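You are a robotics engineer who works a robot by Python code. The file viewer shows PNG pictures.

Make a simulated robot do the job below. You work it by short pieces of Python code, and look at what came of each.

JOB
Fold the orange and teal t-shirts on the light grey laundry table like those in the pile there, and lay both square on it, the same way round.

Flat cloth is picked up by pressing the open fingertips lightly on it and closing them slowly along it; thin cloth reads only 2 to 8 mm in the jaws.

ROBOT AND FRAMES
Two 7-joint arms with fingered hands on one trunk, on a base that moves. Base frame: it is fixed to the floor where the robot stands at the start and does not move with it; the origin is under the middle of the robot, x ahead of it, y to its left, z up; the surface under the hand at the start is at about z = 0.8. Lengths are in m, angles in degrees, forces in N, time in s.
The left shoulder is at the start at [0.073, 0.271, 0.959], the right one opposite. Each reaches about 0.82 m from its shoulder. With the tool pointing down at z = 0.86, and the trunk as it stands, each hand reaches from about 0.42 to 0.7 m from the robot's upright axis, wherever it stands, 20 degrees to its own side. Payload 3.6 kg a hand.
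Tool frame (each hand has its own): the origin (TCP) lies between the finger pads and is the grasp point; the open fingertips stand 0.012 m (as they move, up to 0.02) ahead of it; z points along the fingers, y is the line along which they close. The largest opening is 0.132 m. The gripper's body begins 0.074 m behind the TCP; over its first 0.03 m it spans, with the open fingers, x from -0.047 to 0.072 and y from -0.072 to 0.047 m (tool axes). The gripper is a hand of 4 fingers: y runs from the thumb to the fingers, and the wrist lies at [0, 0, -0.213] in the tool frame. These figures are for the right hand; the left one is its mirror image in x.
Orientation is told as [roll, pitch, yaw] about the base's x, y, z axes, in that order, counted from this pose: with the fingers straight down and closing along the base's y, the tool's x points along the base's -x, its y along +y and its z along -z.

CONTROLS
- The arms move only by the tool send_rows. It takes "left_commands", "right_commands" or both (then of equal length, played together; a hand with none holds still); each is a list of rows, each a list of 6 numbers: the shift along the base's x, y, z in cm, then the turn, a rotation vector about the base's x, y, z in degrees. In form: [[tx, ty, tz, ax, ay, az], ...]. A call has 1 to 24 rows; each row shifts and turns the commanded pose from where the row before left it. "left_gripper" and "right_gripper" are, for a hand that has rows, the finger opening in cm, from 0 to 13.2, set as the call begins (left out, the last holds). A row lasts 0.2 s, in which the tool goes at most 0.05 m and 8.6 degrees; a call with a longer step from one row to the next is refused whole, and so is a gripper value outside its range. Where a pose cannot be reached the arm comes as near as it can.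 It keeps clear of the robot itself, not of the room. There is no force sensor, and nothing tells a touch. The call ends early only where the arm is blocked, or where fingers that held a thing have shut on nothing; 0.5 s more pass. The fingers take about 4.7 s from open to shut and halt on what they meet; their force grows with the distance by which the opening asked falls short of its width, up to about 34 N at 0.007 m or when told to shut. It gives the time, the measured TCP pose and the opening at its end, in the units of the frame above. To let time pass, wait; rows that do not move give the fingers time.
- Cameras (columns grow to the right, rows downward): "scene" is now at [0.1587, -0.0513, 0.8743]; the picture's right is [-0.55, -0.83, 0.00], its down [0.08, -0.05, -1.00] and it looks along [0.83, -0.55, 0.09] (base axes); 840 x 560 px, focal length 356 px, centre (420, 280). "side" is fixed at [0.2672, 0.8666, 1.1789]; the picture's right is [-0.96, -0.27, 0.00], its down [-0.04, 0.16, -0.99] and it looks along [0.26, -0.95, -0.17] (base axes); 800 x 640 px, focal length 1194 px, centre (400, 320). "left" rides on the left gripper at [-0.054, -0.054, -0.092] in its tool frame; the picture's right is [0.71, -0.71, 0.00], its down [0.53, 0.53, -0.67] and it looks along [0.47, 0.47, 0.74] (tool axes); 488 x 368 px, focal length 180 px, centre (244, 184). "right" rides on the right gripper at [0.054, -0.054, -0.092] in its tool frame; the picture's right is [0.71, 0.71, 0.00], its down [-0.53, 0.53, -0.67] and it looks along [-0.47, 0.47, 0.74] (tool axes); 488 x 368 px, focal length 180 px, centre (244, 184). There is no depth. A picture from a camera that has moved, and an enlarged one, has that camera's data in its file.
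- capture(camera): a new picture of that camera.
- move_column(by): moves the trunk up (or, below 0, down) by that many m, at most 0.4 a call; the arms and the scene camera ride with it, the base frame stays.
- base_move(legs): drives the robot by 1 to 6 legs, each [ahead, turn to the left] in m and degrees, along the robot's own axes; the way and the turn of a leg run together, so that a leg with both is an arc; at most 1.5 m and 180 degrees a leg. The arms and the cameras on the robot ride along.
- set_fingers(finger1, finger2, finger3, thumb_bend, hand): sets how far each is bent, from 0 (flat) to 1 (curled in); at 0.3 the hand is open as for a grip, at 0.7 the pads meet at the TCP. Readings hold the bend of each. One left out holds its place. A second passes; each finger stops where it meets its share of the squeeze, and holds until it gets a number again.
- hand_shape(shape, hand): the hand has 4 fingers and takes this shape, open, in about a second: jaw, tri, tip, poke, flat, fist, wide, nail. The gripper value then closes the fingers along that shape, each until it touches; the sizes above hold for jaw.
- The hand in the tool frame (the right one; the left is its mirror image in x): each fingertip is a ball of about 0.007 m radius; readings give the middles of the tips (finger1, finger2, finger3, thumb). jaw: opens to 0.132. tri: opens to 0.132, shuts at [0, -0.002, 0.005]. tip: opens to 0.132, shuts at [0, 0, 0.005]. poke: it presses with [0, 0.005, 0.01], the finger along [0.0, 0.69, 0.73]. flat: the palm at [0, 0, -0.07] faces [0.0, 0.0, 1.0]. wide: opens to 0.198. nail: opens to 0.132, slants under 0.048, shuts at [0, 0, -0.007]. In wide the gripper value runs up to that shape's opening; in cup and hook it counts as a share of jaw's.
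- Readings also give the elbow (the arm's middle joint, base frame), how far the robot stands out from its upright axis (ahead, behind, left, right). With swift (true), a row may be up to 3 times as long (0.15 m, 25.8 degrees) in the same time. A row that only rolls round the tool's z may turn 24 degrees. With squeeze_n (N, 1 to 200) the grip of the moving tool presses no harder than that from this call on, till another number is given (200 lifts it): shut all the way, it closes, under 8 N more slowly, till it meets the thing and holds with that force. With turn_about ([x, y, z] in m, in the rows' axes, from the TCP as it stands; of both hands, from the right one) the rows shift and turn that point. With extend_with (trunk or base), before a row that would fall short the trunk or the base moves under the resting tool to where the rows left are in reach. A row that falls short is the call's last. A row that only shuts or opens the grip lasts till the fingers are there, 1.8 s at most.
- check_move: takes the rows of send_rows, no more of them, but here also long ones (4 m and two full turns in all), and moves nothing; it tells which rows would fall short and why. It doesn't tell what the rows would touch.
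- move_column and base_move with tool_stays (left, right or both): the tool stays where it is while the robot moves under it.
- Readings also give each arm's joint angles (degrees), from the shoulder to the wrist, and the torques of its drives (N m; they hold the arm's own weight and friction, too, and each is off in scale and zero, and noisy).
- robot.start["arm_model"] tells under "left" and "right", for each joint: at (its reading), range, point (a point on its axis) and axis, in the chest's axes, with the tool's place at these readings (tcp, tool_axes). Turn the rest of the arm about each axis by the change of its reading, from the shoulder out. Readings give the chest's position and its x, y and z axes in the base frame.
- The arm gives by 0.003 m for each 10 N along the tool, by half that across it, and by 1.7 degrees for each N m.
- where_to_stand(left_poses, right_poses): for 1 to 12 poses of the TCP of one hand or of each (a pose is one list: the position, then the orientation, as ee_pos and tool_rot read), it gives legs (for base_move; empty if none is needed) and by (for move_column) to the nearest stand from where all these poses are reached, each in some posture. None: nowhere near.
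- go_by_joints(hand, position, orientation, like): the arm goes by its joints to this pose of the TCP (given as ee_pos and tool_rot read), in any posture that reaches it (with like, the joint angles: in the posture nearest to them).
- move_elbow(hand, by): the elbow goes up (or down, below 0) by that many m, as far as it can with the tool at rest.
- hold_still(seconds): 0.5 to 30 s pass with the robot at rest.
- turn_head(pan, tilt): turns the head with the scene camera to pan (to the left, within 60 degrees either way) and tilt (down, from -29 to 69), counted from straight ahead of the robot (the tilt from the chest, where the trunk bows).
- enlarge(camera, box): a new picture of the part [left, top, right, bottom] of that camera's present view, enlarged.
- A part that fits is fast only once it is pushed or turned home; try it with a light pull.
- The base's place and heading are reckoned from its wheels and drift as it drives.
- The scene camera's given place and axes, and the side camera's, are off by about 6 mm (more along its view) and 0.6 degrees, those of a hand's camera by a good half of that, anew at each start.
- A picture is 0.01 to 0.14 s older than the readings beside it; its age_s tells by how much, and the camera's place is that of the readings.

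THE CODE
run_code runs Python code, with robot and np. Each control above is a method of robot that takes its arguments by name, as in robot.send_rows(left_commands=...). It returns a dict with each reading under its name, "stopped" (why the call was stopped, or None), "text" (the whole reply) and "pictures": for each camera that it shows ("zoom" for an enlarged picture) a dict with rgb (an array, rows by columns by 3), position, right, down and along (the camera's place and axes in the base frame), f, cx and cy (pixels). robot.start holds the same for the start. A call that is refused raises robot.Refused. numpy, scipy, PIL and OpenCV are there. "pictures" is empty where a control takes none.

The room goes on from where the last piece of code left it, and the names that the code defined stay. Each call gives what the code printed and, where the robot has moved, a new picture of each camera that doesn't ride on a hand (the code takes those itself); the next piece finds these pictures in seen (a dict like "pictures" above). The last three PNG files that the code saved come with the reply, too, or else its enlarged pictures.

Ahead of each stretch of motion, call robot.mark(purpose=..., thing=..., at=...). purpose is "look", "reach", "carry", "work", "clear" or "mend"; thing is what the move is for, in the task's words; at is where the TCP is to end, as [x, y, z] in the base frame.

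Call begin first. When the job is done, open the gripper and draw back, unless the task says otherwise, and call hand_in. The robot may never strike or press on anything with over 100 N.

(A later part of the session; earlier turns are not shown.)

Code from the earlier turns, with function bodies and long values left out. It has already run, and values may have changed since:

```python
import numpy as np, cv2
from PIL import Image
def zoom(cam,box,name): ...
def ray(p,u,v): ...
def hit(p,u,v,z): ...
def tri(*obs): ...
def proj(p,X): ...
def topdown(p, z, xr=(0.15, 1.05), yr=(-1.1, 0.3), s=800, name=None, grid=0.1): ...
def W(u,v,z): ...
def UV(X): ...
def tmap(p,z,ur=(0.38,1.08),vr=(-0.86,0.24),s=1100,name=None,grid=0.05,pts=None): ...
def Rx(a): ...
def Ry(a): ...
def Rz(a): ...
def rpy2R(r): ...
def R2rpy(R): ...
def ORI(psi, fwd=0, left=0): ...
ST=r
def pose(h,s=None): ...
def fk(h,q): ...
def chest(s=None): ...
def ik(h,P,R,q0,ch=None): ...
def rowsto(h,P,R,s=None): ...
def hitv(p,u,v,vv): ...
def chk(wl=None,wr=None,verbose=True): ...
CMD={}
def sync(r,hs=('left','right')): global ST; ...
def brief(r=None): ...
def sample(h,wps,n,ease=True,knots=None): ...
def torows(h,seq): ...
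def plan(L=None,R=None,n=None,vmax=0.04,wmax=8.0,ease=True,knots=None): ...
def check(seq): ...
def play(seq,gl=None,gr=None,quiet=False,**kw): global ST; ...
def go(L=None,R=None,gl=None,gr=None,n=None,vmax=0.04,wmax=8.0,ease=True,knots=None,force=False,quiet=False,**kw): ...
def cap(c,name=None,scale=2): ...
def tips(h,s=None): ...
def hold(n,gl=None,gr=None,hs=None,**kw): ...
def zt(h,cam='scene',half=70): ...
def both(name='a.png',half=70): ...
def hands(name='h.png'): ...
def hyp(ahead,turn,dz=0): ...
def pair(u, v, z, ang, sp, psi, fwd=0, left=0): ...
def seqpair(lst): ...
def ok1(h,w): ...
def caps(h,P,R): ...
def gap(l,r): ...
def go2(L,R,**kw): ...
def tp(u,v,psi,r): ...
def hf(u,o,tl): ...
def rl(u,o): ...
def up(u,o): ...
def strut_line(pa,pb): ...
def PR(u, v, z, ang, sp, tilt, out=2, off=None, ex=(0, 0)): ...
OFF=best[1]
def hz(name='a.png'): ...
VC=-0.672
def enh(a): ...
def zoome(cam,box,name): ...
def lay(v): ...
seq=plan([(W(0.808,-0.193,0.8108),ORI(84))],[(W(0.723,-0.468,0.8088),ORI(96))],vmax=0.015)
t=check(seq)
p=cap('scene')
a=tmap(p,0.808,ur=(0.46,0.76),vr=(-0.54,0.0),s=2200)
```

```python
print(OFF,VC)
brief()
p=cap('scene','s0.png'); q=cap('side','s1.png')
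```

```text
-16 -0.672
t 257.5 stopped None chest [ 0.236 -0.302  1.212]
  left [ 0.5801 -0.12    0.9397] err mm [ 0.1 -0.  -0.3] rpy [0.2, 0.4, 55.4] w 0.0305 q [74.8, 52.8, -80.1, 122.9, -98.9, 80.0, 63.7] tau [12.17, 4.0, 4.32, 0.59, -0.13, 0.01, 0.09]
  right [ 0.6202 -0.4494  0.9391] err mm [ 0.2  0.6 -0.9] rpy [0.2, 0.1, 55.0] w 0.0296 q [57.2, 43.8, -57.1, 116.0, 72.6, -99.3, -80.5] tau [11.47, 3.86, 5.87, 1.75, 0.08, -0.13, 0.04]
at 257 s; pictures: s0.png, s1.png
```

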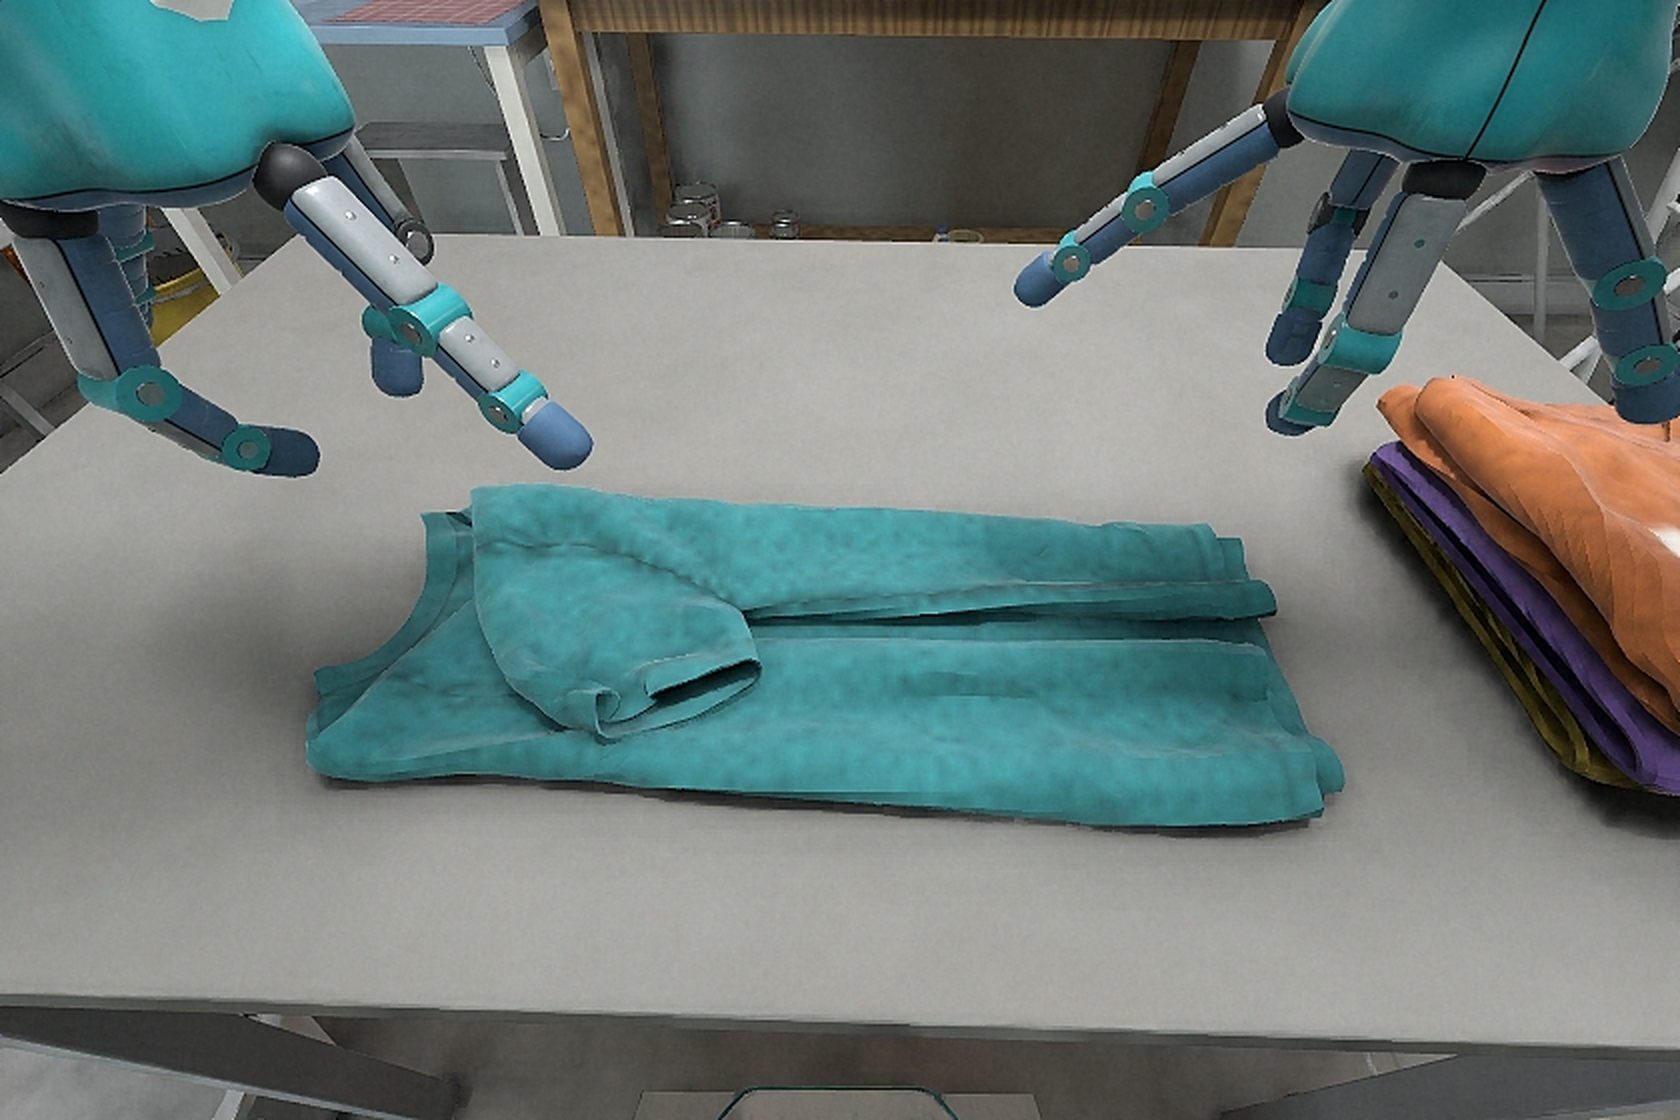

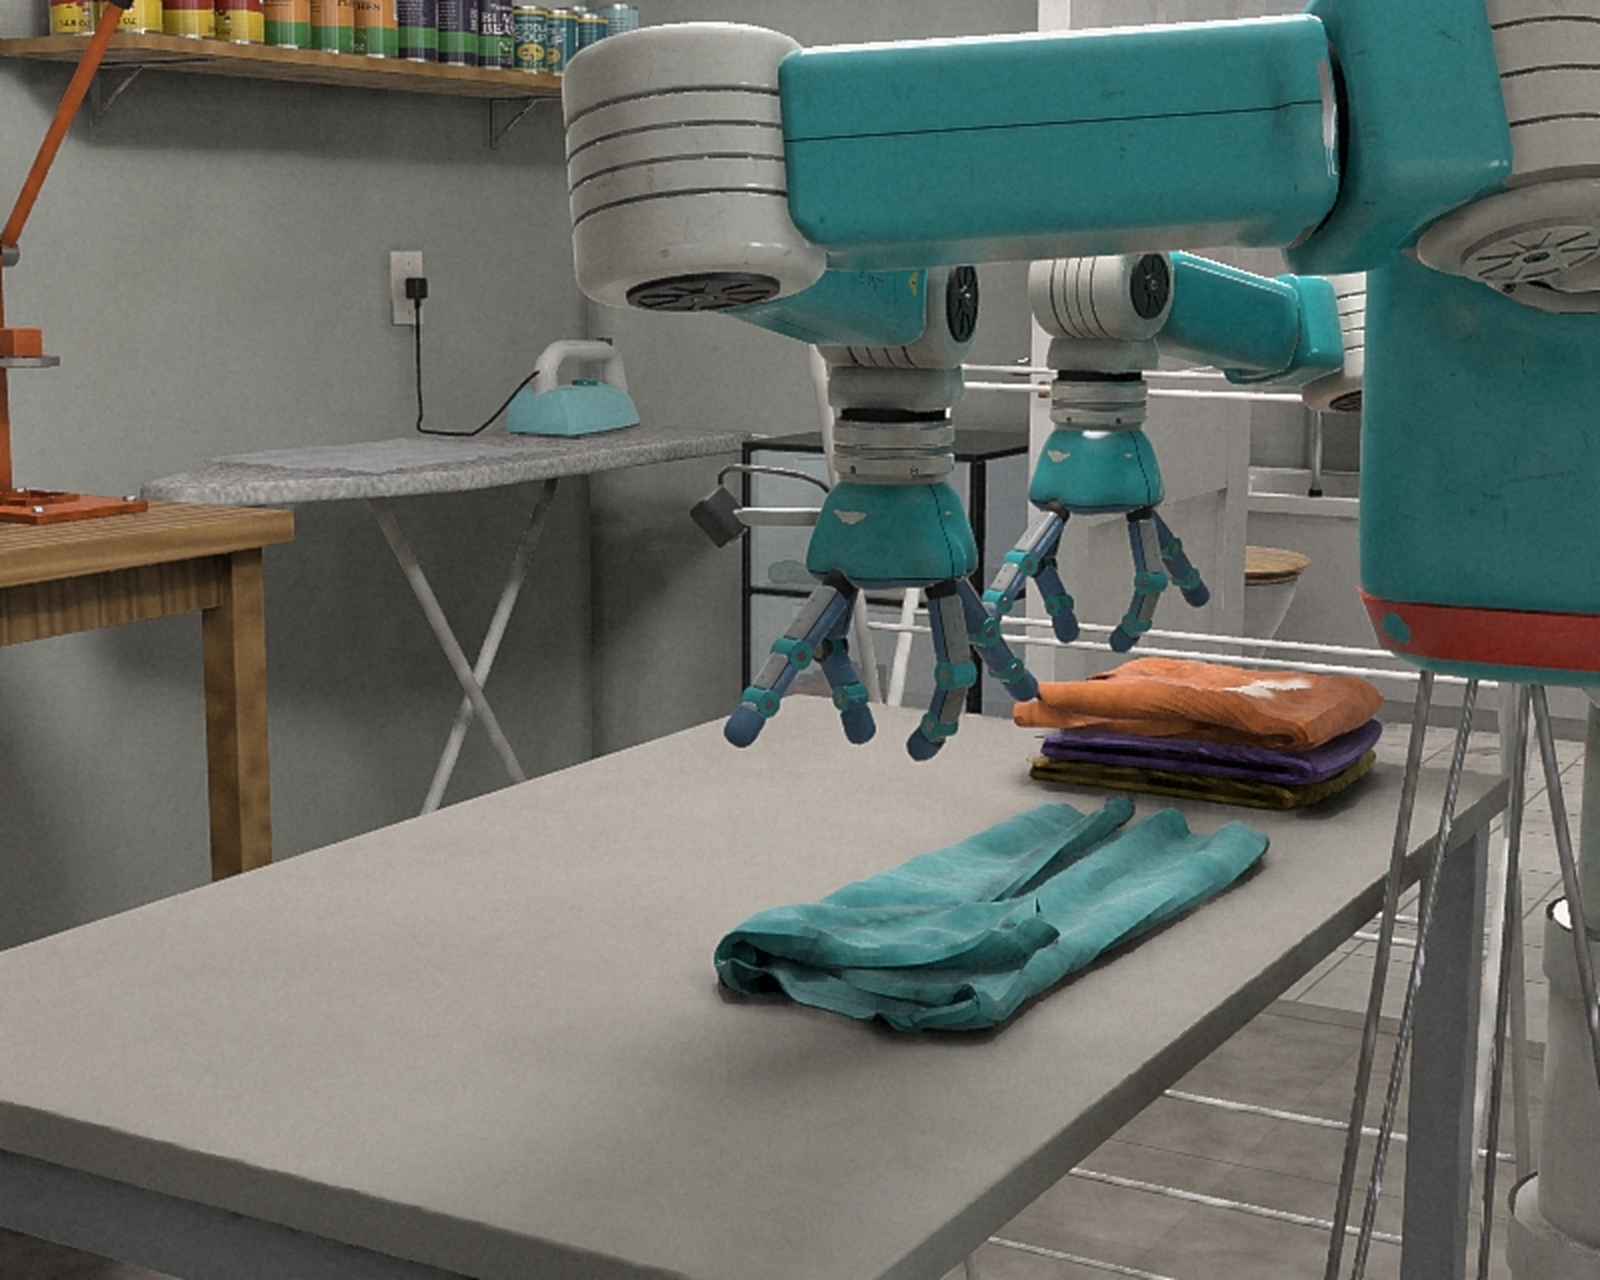

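```python
tmap(p,0.808,(0.45,0.78),(-0.66,0.0),2200,'m.png')
zoom('side',[490,300,720,430],'z.png')
print(ST['robot x, y, heading'])
```

```text
[0.1505, -0.3512, -13.0]
at 257 s; pictures: m.png, z.png
```

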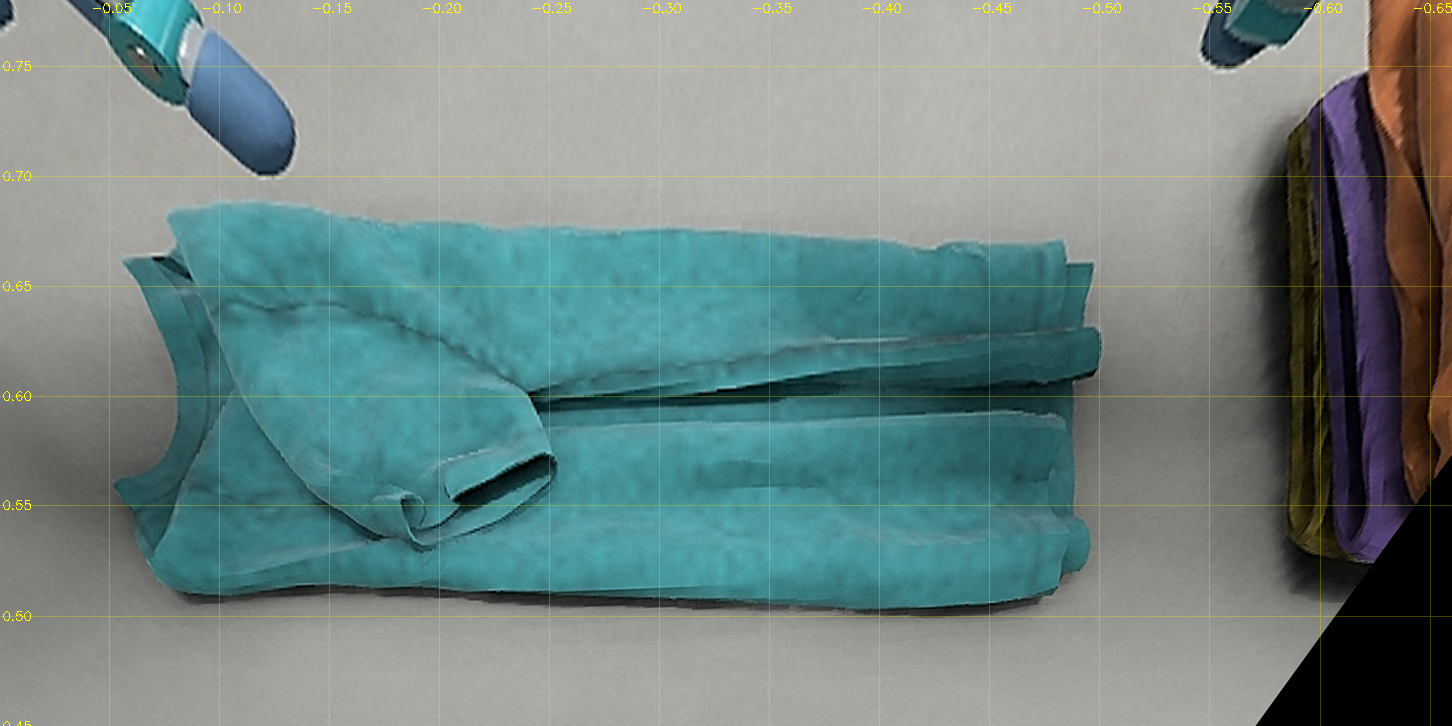

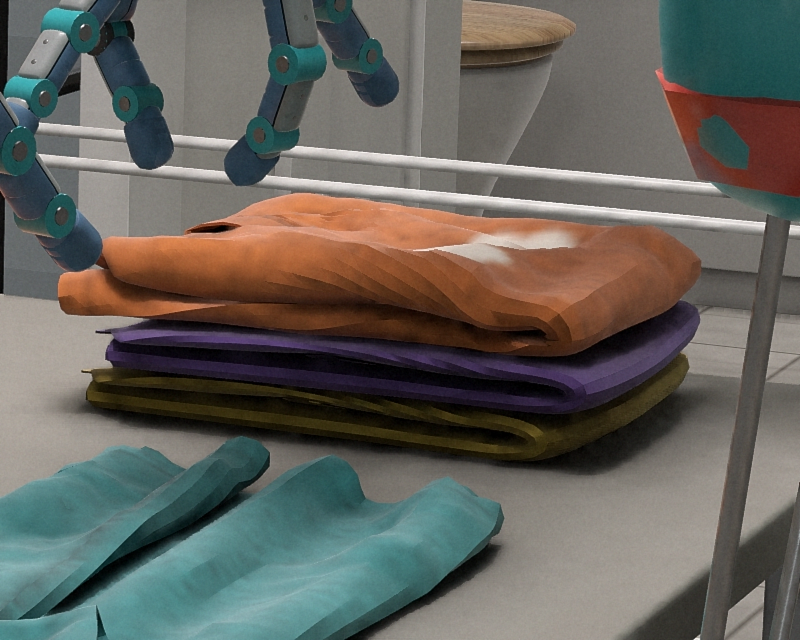

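```python
def HP(v,z,left=0,uc=0.586,sp=0.125,off=-16,dzr=0,out=2):
    return (W(uc+sp/2,v,z),ORI(off,-out,left)),(W(uc-sp/2,v,z+dzr),ORI(off,out,left))
for off in (-24,-20,-16,-12):
    for sp in (0.12,0.125,0.13):
        print(off,sp,[round(gap(*HP(-0.46,0.82,l,sp=sp,off=off)),4) for l in (0,-15,8)])
for dz in (0,-0.025):
  for off in (-24,-16):
    H=hyp(-0.02,-15.5,dz)
    path=[HP(-0.458,0.862,off=off),HP(-0.458,0.812,off=off),HP(-0.447,0.85,off=off),HP(-0.48,0.96,-12,off=off),HP(-0.485,1.05,-15,off=off),HP(-0.492,1.0,-12,off=off),HP(-0.465,0.975,-12,off=off),HP(-0.40,0.955,-12,off=off),HP(-0.325,0.905,-12,off=off),HP(-0.29,0.85,-12,off=off),HP(-0.268,0.84,-2,off=off),HP(-0.236,0.836,8,off=off),HP(-0.23,0.865,8,off=off)]
    L,R=seqpair(path)
    print('---',dz,off)
    chk(H(L),None);chk(None,H(R))
```

```text
-24 0.12 [np.float64(-0.0004), np.float64(-0.0011), np.float64(-0.0008)]
-24 0.125 [np.float64(0.0042), np.float64(0.0035), np.float64(0.0038)]
-24 0.13 [np.float64(0.009), np.float64(0.0083), np.float64(0.0086)]
-20 0.12 [np.float64(-0.0006), np.float64(-0.0011), np.float64(-0.0009)]
-20 0.125 [np.float64(0.004), np.float64(0.0035), np.float64(0.0038)]
-20 0.13 [np.float64(0.0088), np.float64(0.0083), np.float64(0.0085)]
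-16 0.12 [np.float64(0.0002), np.float64(-0.0001), np.float64(0.0)]
-16 0.125 [np.float64(0.0051), np.float64(0.0047), np.float64(0.0049)]
-16 0.13 [np.float64(0.01), np.float64(0.0096), np.float64(0.0098)]
-12 0.12 [np.float64(0.0028), np.float64(0.0026), np.float64(0.0027)]
-12 0.125 [np.float64(0.0064), np.float64(0.0064), np.float64(0.0064)]
-12 0.13 [np.float64(0.0077), np.float64(0.0075), np.float64(0.0076)]
--- 0 -24
every row is in reach
every row is in reach
--- 0 -16
every row is in reach
every row is in reach
--- -0.025 -24
every row is in reach
every row is in reach
--- -0.025 -16
every row is in reach
every row is in reach
at 257 s; pictures: scene, side
```

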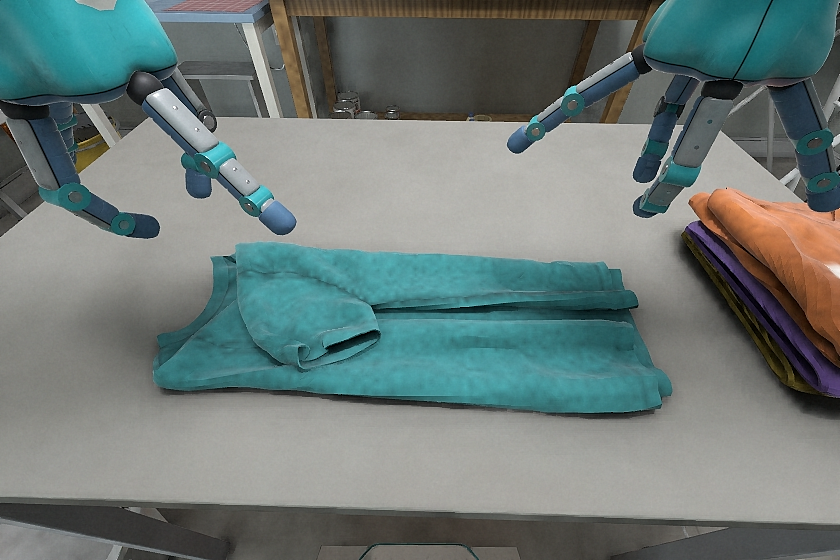

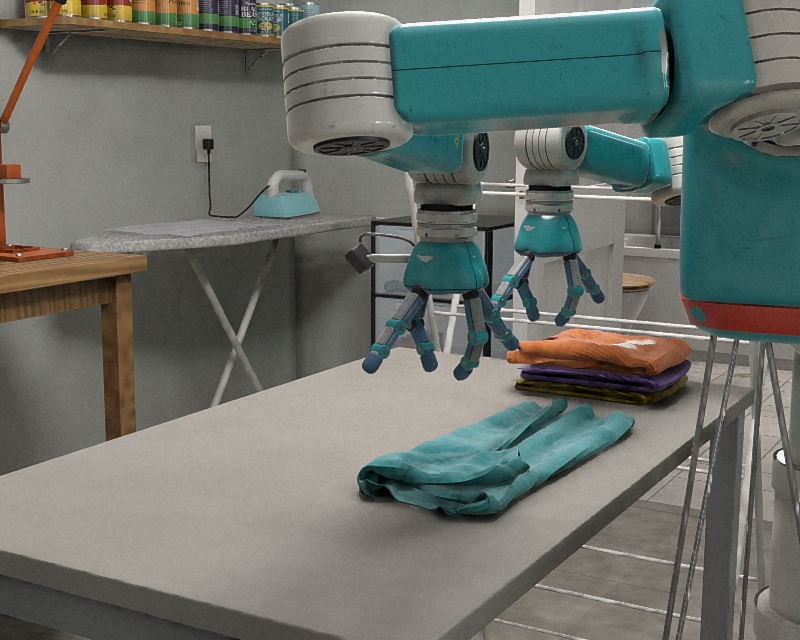

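```python
def hypn(legs,dz=0):
    x,y,hd=ST['robot x, y, heading'];c=np.array([x,y,0]);c2=c.copy();h=hd
    for ah,t in legs:
        a=np.radians(h+t/2);c2=c2+ah*np.array([np.cos(a),np.sin(a),0]);h+=t
    print('stand',UV(c2).round(3),h+15)
    c2=c2+[0,0,dz];M=Rz(-(h-hd))
    return lambda w:[(c+M@(P-c2),M@R) for P,R in w]
D=0.03
tr=[PR(0.586,-0.447,0.865,0,0.129,12),PR(0.586,-0.447,0.8125,0,0.129,12),PR(0.589,-0.43,0.85,0,0.129,12),PR(0.59,-0.42,0.96,0,0.129,5),PR(0.61,-0.43,1.065+D,8,0.129,0),PR(0.69,-0.56,1.085+D,48,0.13,-15),PR(0.762,VC,1.062+D,90,0.13,-35)]+[PR(u,VC,z+D,90,0.13,-35) for u,z in ((0.752,1.032),(0.722,1.003),(0.64,0.942),(0.595,0.925),(0.56,0.89),(0.547,0.860),(0.541,0.857))]+[PR(0.515,VC,0.859+D,90,0.13,-28),PR(0.487,VC,0.862+D,90,0.13,-24),PR(0.475,VC,0.90+D,90,0.13,-18)]
L,R=seqpair(tr)
for dz in (0,-0.025):
    H=hypn([[-0.02,-15.5],[-0.012,-26.5]],dz)
    print(dz);chk(H(L),None);chk(None,H(R))
```

```text
stand [ 0.206 -0.293  0.   ] -40.0
0
every row is in reach
right hand would fall short: row 5, 6, 7 (row 5: the arm would meet the other arm; short by 0.092 m and 6.0 degrees; another posture of the arm reaches the last pose; with extend_with the robot looks for a place from which the rows are in reach)
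stand [ 0.206 -0.293  0.   ] -40.0
-0.025
every row is in reach
right hand would fall short: row 5, 6, 7 (row 5: the arm would meet the other arm; short by 0.115 m and 8.0 degrees; another posture of the arm reaches the last pose; with extend_with the robot looks for a place from which the rows are in reach)
at 257 s; pictures: scene, side
```

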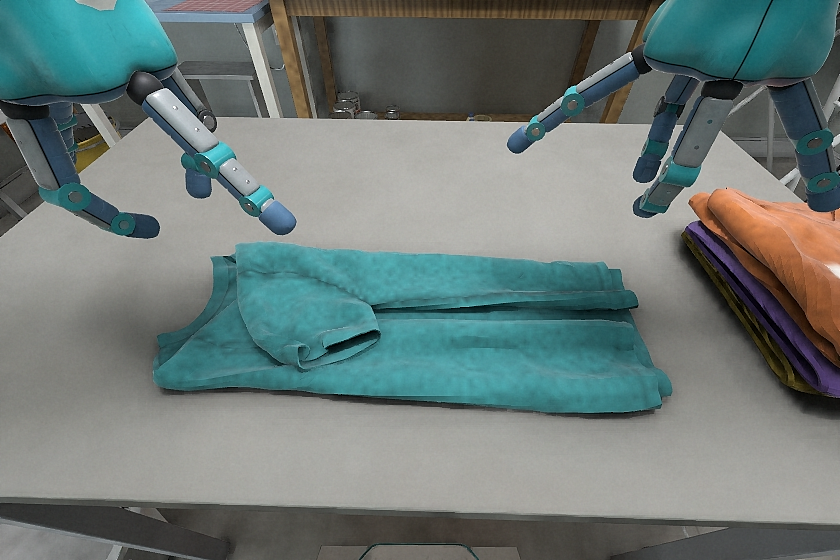

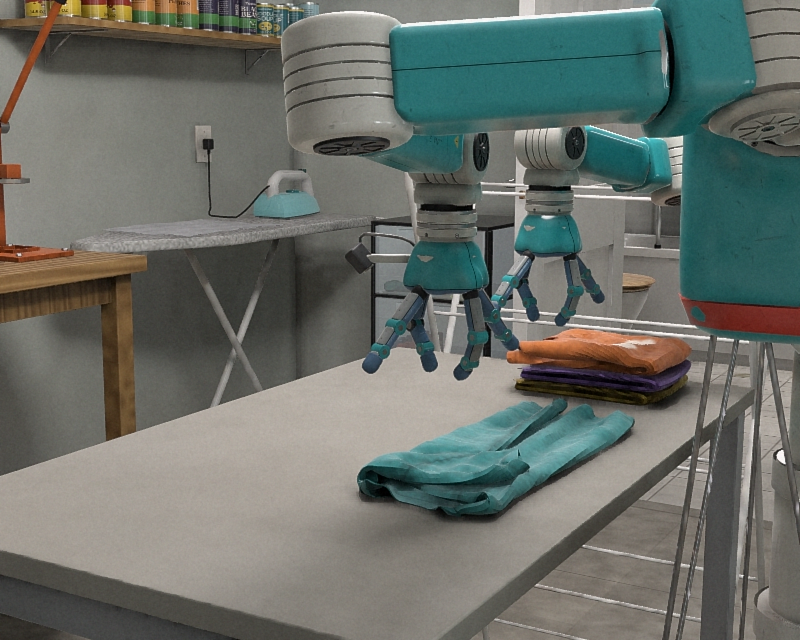

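```python
for dz in (0,):
    H=hypn([[-0.02,-15.5],[-0.012,-26.5]],dz)
    print(dz);chk(H(L),H(R))
    H=hypn([[-0.02,-15.5]],dz)
    off=-16
    path=[HP(-0.458,0.862,off=off),HP(-0.458,0.812,off=off),HP(-0.447,0.85,off=off),HP(-0.48,0.96,-12,off=off),HP(-0.485,1.05,-15,off=off),HP(-0.492,1.0,-12,off=off),HP(-0.465,0.975,-12,off=off),HP(-0.40,0.955,-12,off=off),HP(-0.325,0.905,-12,off=off),HP(-0.29,0.85,-12,off=off),HP(-0.268,0.84,-2,off=off),HP(-0.236,0.836,8,off=off),HP(-0.23,0.865,8,off=off)]
    L1,R1=seqpair(path);chk(H(L1),H(R1))
```

```text
stand [ 0.206 -0.293  0.   ] -40.0
0
right hand would fall short: row 7 (row 7: the arm is stretched; short by 0.02 m and 5.0 degrees; another posture of the arm reaches the last pose; with extend_with the robot looks for a place from which the rows are in reach)
stand [ 0.216 -0.298  0.   ] -13.5
every row is in reach
at 257 s; pictures: scene, side
```

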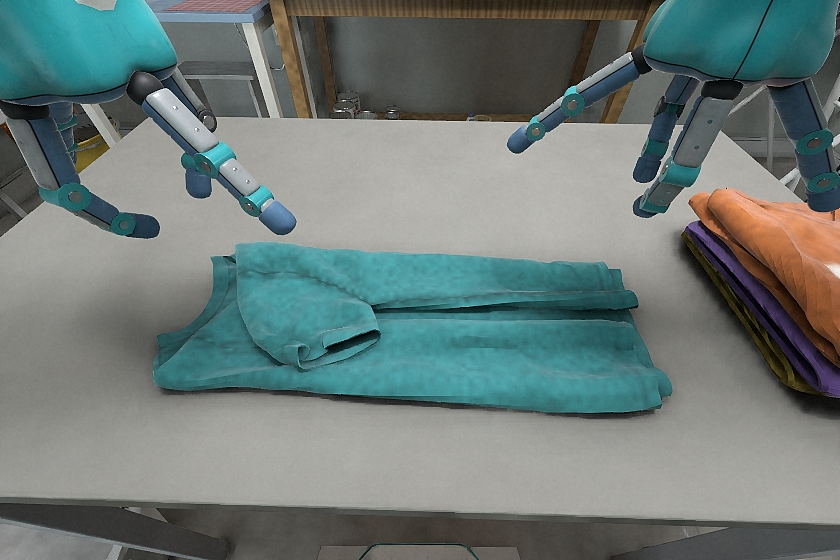

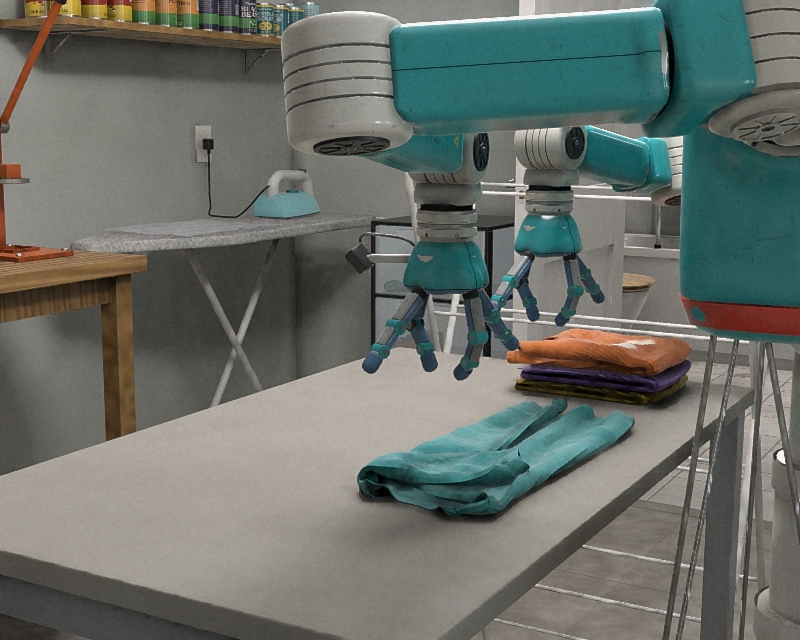

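```python
l,r_=HP(-0.457,0.862,sp=0.127)
robot.mark(purpose="reach",thing="hem of the teal t-shirt",at=[float(x) for x in r_[0]])
r=robot.base_move(legs=[[-0.02,-15.5]]);sync(r);brief();print(r['robot x, y, heading'])
Lw=[(W(0.655,-0.27,0.935),ORI(35)),(W(0.665,-0.39,0.905),ORI(-10,-2)),l]
Rw=[(W(0.525,-0.50,0.925),ORI(15)),(W(0.52,-0.47,0.895),ORI(-16,2)),r_]
seq=plan(Lw,Rw,knots=[1,2,3]);print(len(seq['left']),[round(gap(a,b),3) for a,b in zip(seq['left'],seq['right'])]);print(check(seq))
```

```text
t 259.4 stopped None chest [ 0.216 -0.288  1.212]
  left [ 0.5958 -0.2051  0.9395] err mm [0. 0. 0.] rpy [0.1, 0.3, 39.4] w 0.0305 q [74.7, 52.9, -80.1, 123.0, -99.1, 80.0, 63.4] tau [12.62, 3.87, 4.14, 0.42, 0.0, 0.0, 0.0]
  right [ 0.5463 -0.5335  0.9397] err mm [0. 0. 0.] rpy [0.2, 0.0, 39.4] w 0.0296 q [57.2, 43.9, -57.0, 116.1, 72.6, -99.3, -80.6] tau [12.05, 3.24, 5.78, 1.49, 0.02, -0.05, -0.05]
[0.1314, -0.3306, -28.5]
22 [np.float64(0.161), np.float64(0.159), np.float64(0.156), np.float64(0.153), np.float64(0.15), np.float64(0.146), np.float64(0.139), np.float64(0.123), np.float64(0.108), np.float64(0.091), np.float64(0.074), np.float64(0.059), np.float64(0.048), np.float64(0.041), np.float64(0.03), np.float64(0.022), np.float64(0.017), np.float64(0.014), np.float64(0.013), np.float64(0.01), np.float64(0.009), np.float64(0.007)]
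every row is in reach
at 259 s; pictures: scene, side
```

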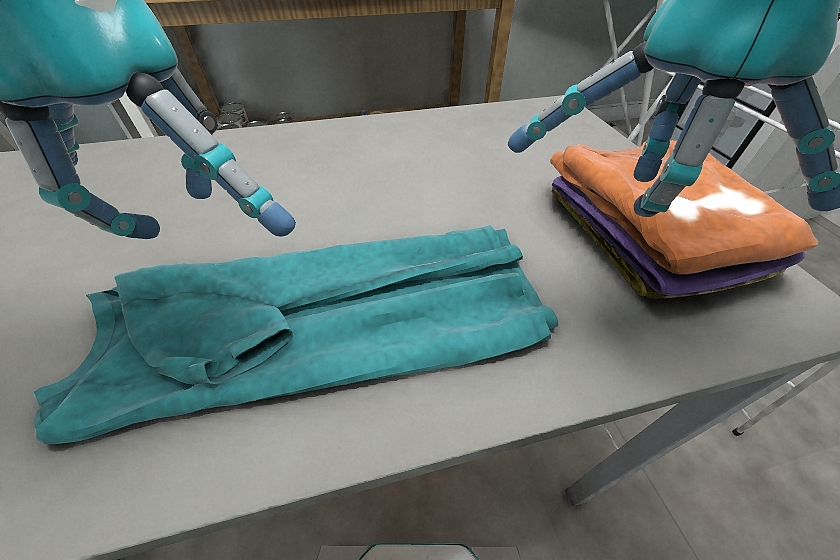

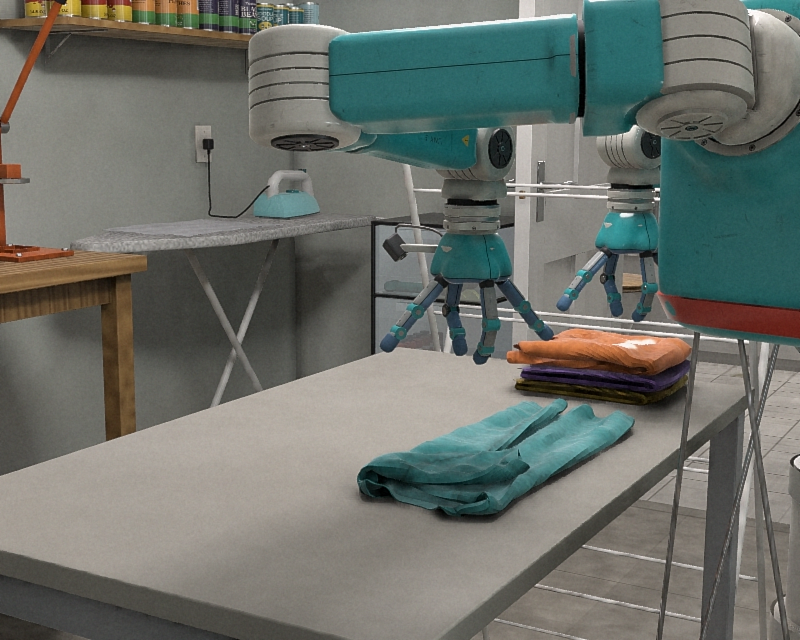

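```python
p=cap('scene');tmap(p,0.808,(0.45,0.80),(-0.70,0.0),2100,'m.png')
zs=zoom('scene',[530,120,830,320],'z.png');zd=zoom('side',[495,305,705,425],'z2.png')
```

```text
at 259 s; pictures: m.png, z.png, z2.png
```

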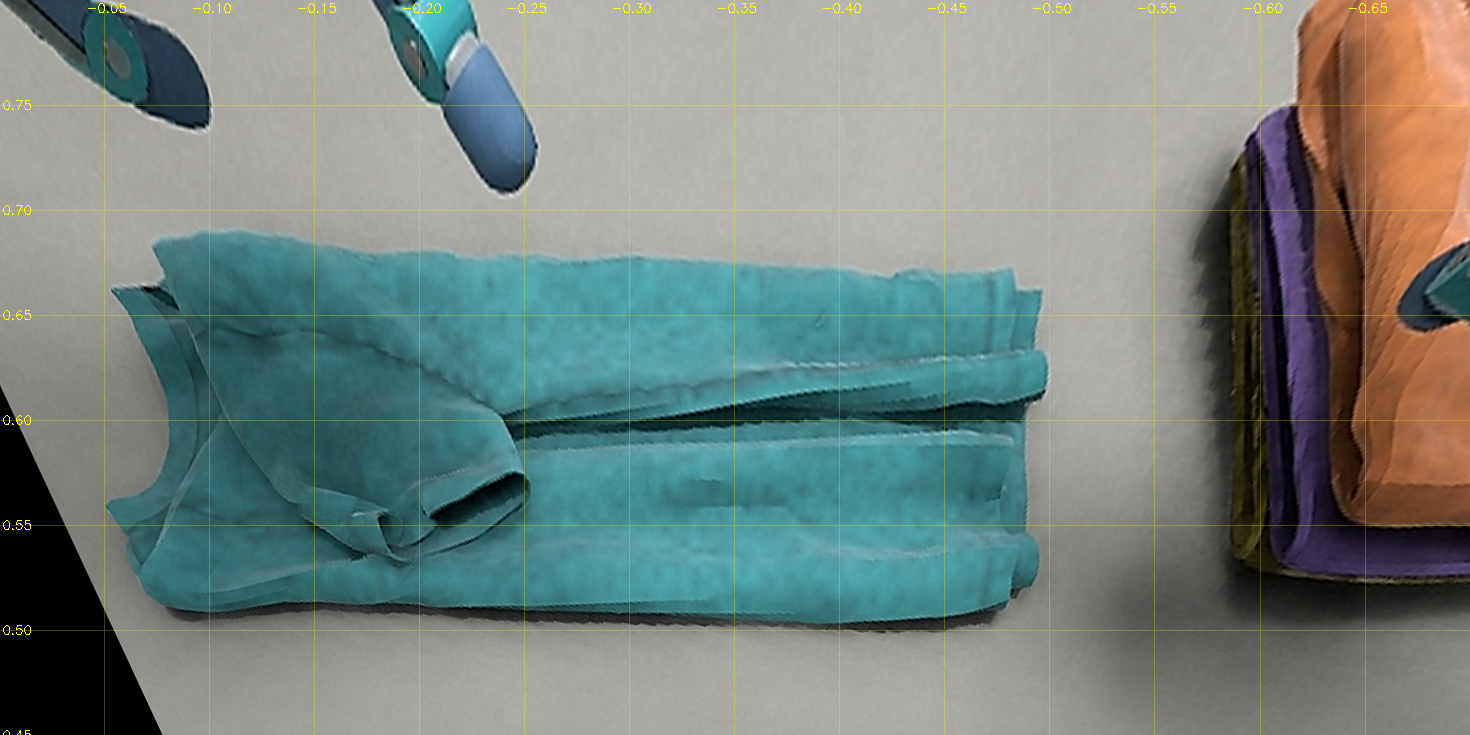

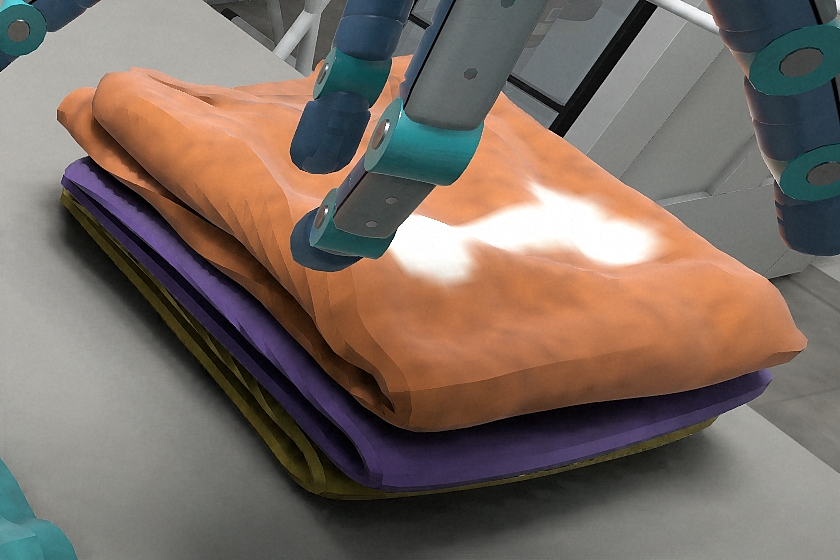

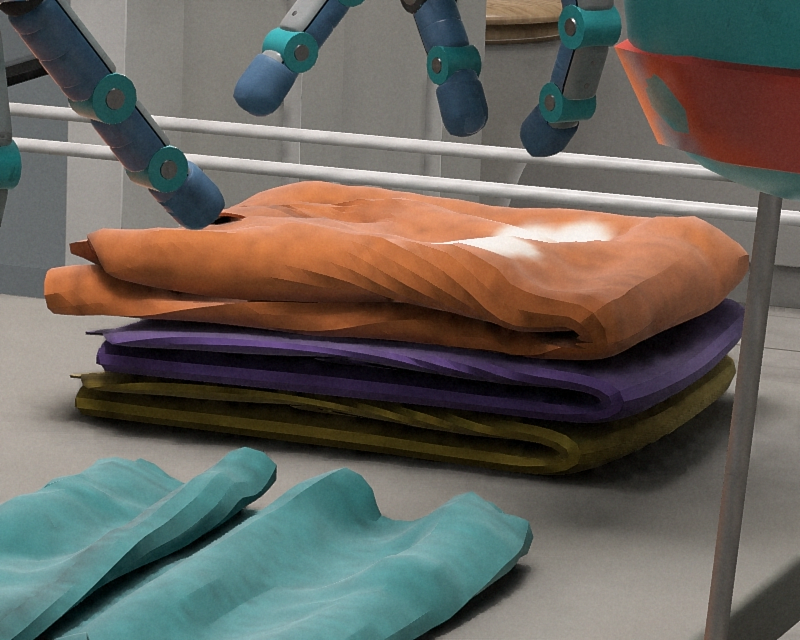

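```python
for n,a,b in [('orange near-left',(400,425),(597,352)),('orange near-right',(806,346),(749,258)),('hem far-left',(57,112),(46,290)),('shoulder far-left',(98,92),(92,238)),('print left',(452,278),(522,254)),('print right',(650,255),(612,232)),('purple nl',(372,480),(617,412)),('purple nr',(770,378),(742,305)),('olive nl',(322,492),(572,466))]:
    x,e=tri((zs,*a),(zd,*b));print(n,UV(x).round(3),e)
go2(Lw,Rw,knots=[1,2,3],gl=3.6,gr=3.6)
hl,hr=hands('h.png');hz('hz.png')
```

```text
orange near-left [ 0.532 -0.599  0.844] [0.0009, 0.0009]
orange near-right [ 0.524 -0.745  0.855] [0.0001, 0.0001]
hem far-left [ 0.734 -0.579  0.848] [0.0018, 0.0018]
shoulder far-left [ 0.717 -0.584  0.867] [0.003, 0.003]
print left [ 0.572 -0.637  0.868] [0.0022, 0.0022]
print right [ 0.568 -0.719  0.864] [0.0001, 0.0001]
purple nl [ 0.523 -0.594  0.826] [0.0005, 0.0005]
purple nr [ 0.528 -0.754  0.834] [0.0005, 0.0005]
olive nl [ 0.538 -0.597  0.803] [0.0012, 0.0012]
hand gap 0.007
t 264.2 stopped None chest [ 0.216 -0.288  1.212]
  left [ 0.6494 -0.4569  0.8623] err mm [-0.1  0.1  0.3] rpy [-0.5, 2.1, -31.0] w 0.0361 q [81.1, 0.6, -83.2, 50.2, -93.9, 76.1, -27.7] tau [15.6, 3.25, 3.47, 0.37, -0.03, -0.08, 0.07]
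  right [ 0.5228 -0.4567  0.8616] err mm [ 0.3  0.3 -0.4] rpy [0.3, -2.1, -30.7] w 0.0352 q [51.9, 30.9, -66.8, 114.1, 57.1, -96.3, -1.8] tau [10.79, 2.17, 5.39, 2.77, 0.05, -0.13, 0.02]
at 264 s; pictures: scene, side, h.png, hz.png
```

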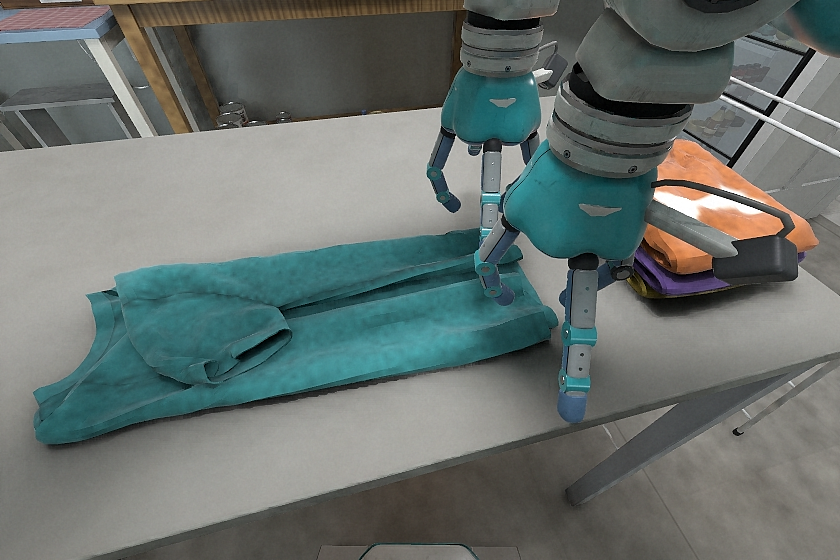

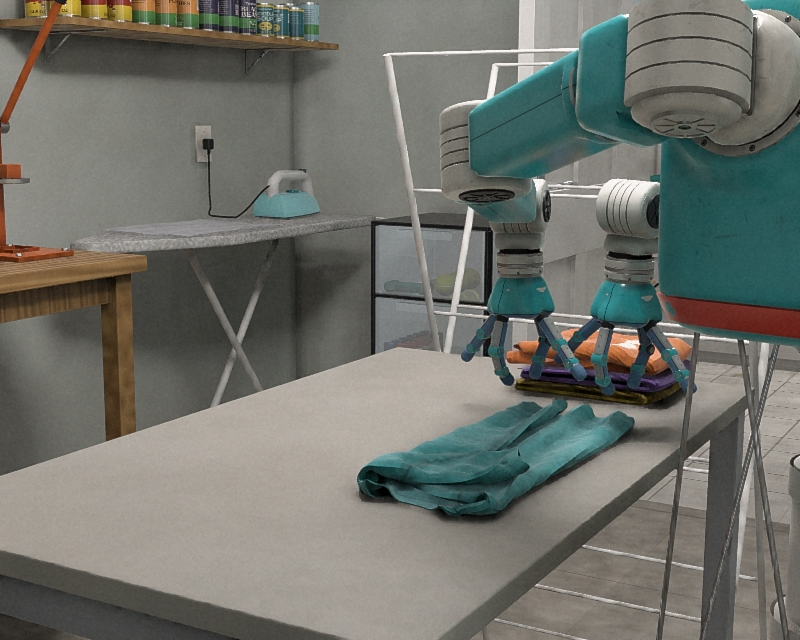

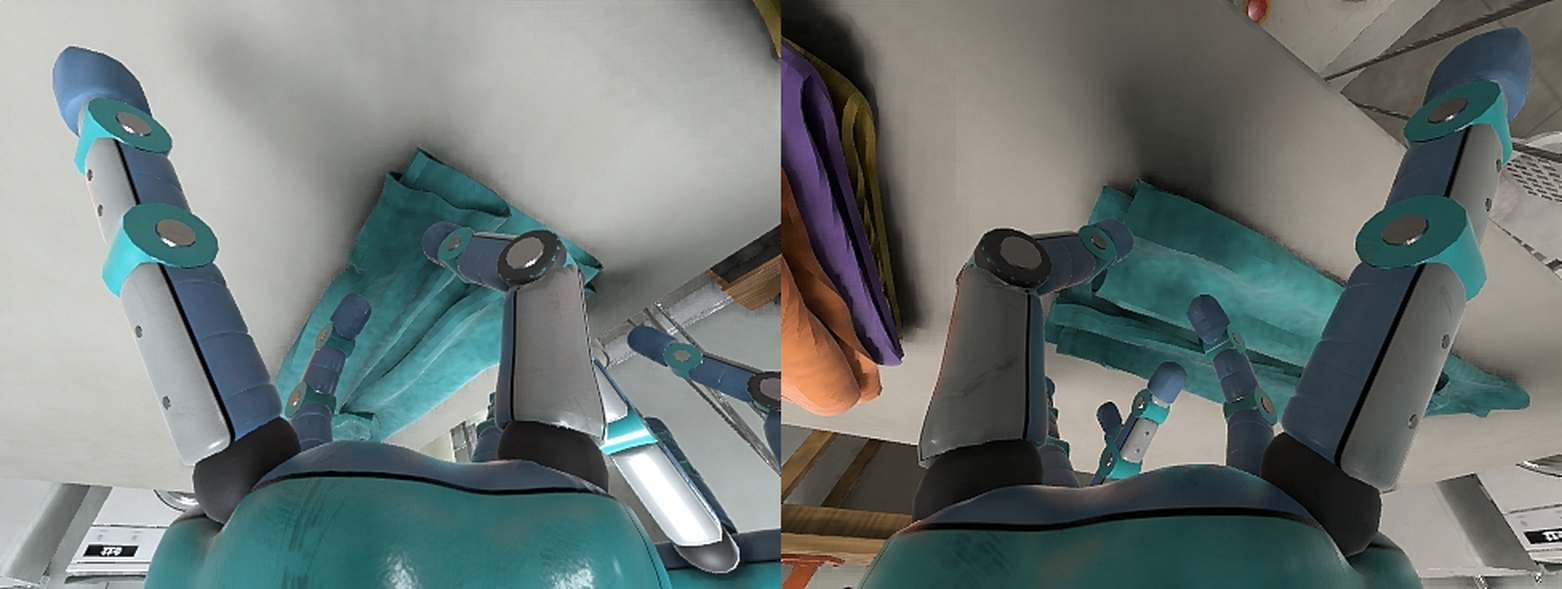

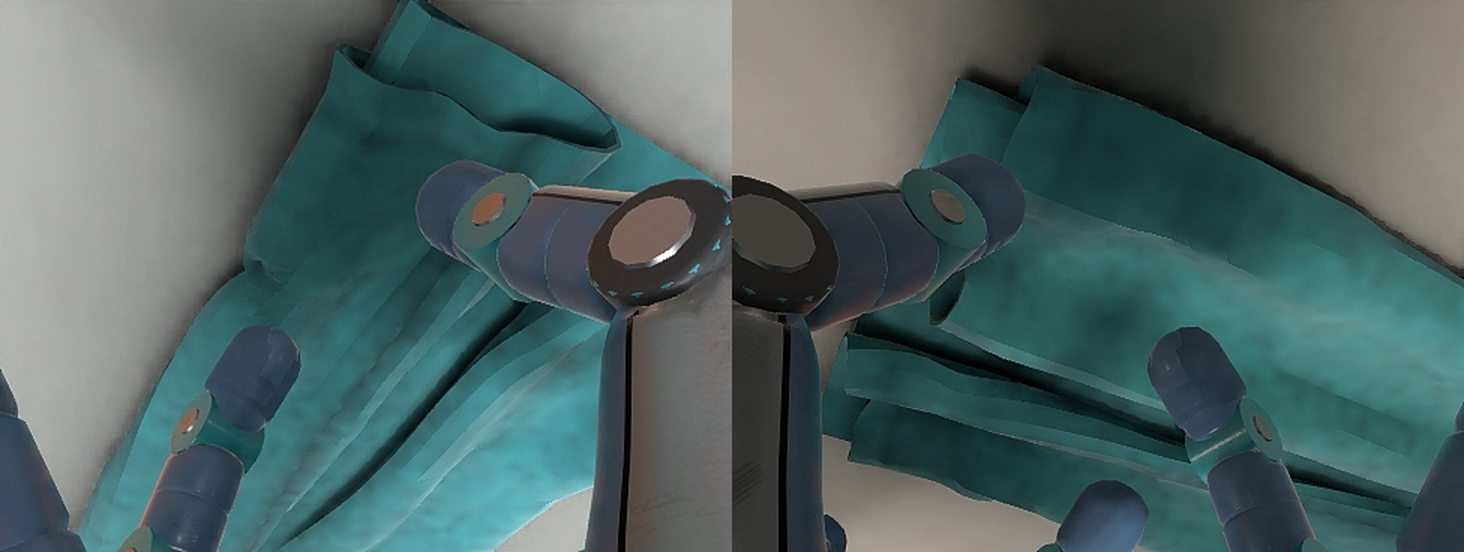

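```python
def tips(h,P=None,R=None,op=0.036):
    if P is None: P,R=CMD[h]
    return [UV(P+R@np.array([0,s*(op/2+0.007),0.005])) for s in (1,-1)]
zl=robot.enlarge(camera='left',box=[150,70,400,260])['pictures']['zoom'];zr=robot.enlarge(camera='right',box=[130,70,380,260])['pictures']['zoom']
a=tmap(zl,0.806,(0.58,0.70),(-0.53,-0.40),5000,None,0.02,tips('left'));b=tmap(zr,0.806,(0.48,0.60),(-0.53,-0.40),5000,None,0.02,tips('right'))
Image.fromarray(np.hstack([a[:599,:649],b[:599,:649]])).save('m.png');print(tips('left'),tips('right'))
```

```text
[array([ 0.65621224, -0.43296846,  0.85676256]), array([ 0.64243877, -0.48103154,  0.85724354])] [array([ 0.52956123, -0.43296846,  0.85724354]), array([ 0.51578776, -0.48103154,  0.85676256])]
at 264 s; pictures: m.png
```

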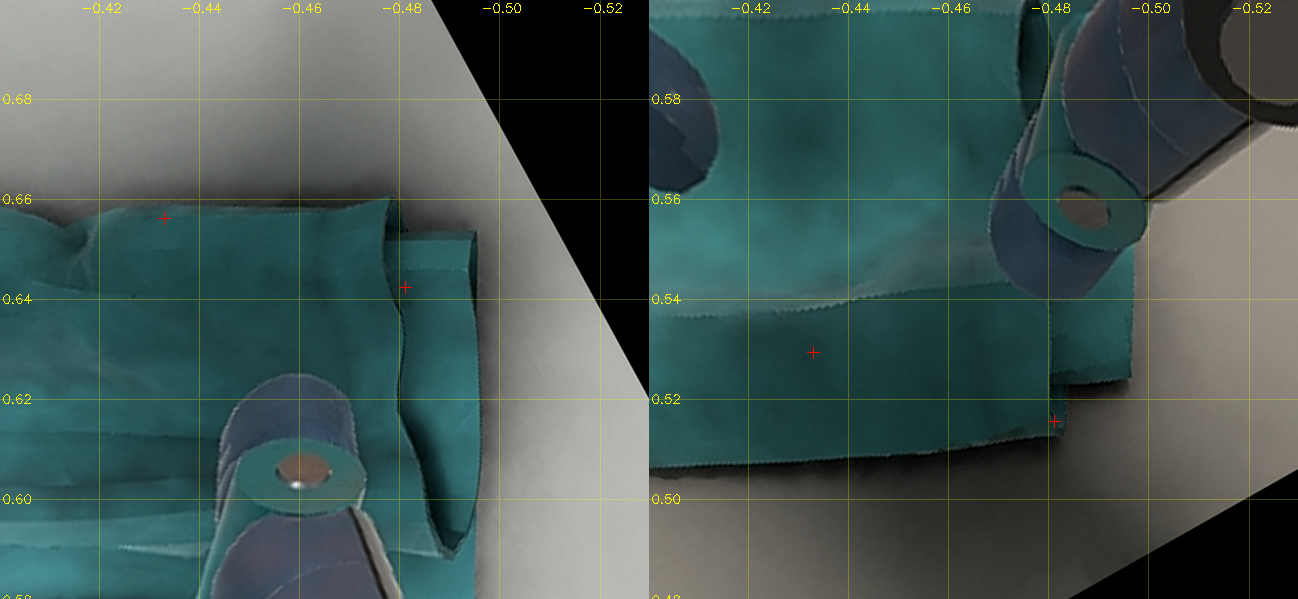

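```python
res=[]
for ol in range(-40,21,4):
  for orr in range(-40,21,4):
    for out in (2,4,6):
      for dv in (0,):
        for sp in np.arange(0.108,0.131,0.002):
            l=(W(0.586+sp/2,-0.457+dv,0.82),ORI(ol,-out));r_=(W(0.586-sp/2,-0.457,0.82),ORI(orr,out))
            if gap(l,r_)>=0.0045:
                res.append((sp+0.025*(abs(np.sin(np.radians(ol)))+abs(np.sin(np.radians(orr)))),sp,ol,orr,out));break
res.sort()
for x in res[:12]: print(np.round(x,3))
res.sort(key=lambda x:x[1])
for x in res[:12]: print(np.round(x,3))
for h,z in (('left',zl),('right',zr)):
    print(h,ST[h+'_fingertips'] if h+'_fingertips' in ST else [k for k in ST if h in k])
```

```text
[  0.12    0.108 -28.      0.      6.   ]
[  0.12    0.108   0.    -28.      6.   ]
[  0.121   0.108 -32.      0.      6.   ]
[  0.121   0.108   0.    -32.      6.   ]
[  0.124   0.112 -28.      0.      4.   ]
[  0.124   0.112   0.    -28.      4.   ]
[  0.124   0.108 -36.      4.      2.   ]
[  0.124   0.108 -36.      4.      4.   ]
[  0.124   0.108 -36.      4.      6.   ]
[  0.124   0.108   4.    -36.      2.   ]
[  0.124   0.108   4.    -36.      4.   ]
[  0.124   0.108   4.    -36.      6.   ]
[  0.12    0.108 -28.      0.      6.   ]
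[  0.12    0.108   0.    -28.      6.   ]
[  0.121   0.108 -32.      0.      6.   ]
[  0.121   0.108   0.    -32.      6.   ]
[  0.124   0.108 -36.      4.      2.   ]
[  0.124   0.108 -36.      4.      4.   ]
[  0.124   0.108 -36.      4.      6.   ]
[  0.124   0.108   4.    -36.      2.   ]
[  0.124   0.108   4.    -36.      4.   ]
[  0.124   0.108   4.    -36.      6.   ]
[  0.126   0.108 -40.      4.      2.   ]
[  0.126   0.108 -40.      4.      4.   ]
left [[-0.0956, 0.0002, -0.009], [-0.0003, 0.0249, 0.0045], [0.094, -0.0002, -0.0072], [0.0001, -0.0251, 0.0053]]
right [[0.0966, 0.0, -0.0093], [0.0002, 0.0241, 0.0057], [-0.0959, 0.0006, -0.0104], [0.0001, -0.0243, 0.0065]]
at 264 s; pictures: none, as the robot has not moved
```

```python
K=dict(uc=0.587,sp=0.124,off=-12)
l,r_=HP(-0.454,0.813,dzr=-0.003,**K)
robot.mark(purpose="reach",thing="hem corners of the teal t-shirt",at=[float(x) for x in r_[0]])
m=HP(-0.454,0.835,dzr=-0.002,**K)
go2([m[0],l],[m[1],r_],n=7)
hz('a.png')
l,r_=HP(-0.439,0.813,dzr=-0.003,**K)
go2([l],[r_],gl=0,gr=0,n=7,ease=False,quiet=True);hold(1,0,0)
hz('b.png');zoom('side',[480,300,700,460],'z.png');
```

```text
hand gap 0.006
t 266.0 stopped None chest [ 0.215 -0.288  1.212]
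  left [ 0.6487 -0.4548  0.8163] err mm [-0.3 -0.8  3.3] rpy [-0.7, 1.6, -27.2] w 0.0373 q [76.9, -3.0, -85.6, 43.6, -95.8, 71.7, -27.0] tau [11.89, 2.03, 1.15, 0.27, -0.06, -0.04, 0.05]
  right [ 0.5244 -0.4533  0.8117] err mm [-0.6  0.7  1.7] rpy [0.6, -1.9, -26.9] w 0.036 q [49.1, 29.3, -71.2, 107.8, 52.4, -89.7, -8.2] tau [8.98, 2.17, 3.57, 2.02, 0.12, -0.26, -0.04]
hand gap 0.006
t 268.9 stopped None chest [ 0.215 -0.288  1.212]
  left [ 0.6498 -0.4391  0.817 ] err mm [ 0.8 -0.1  4. ] rpy [-0.6, 1.6, -27.1] w 0.0 q [76.4, 1.3, -86.2, 50.3, -96.5, 71.6, -24.3] tau [11.59, 1.71, 1.33, -0.17, -0.13, -0.15, 0.08]
  right [ 0.5249 -0.4386  0.8114] err mm [-0.1  0.4  1.4] rpy [0.4, -1.9, -27.0] w 0.0018 q [49.6, 26.7, -71.6, 106.4, 52.0, -90.4, -7.0] tau [9.89, 0.95, 4.26, 2.01, 0.04, 0.04, -0.03]
at 269 s; pictures: scene, side, a.png, b.png, z.png
```

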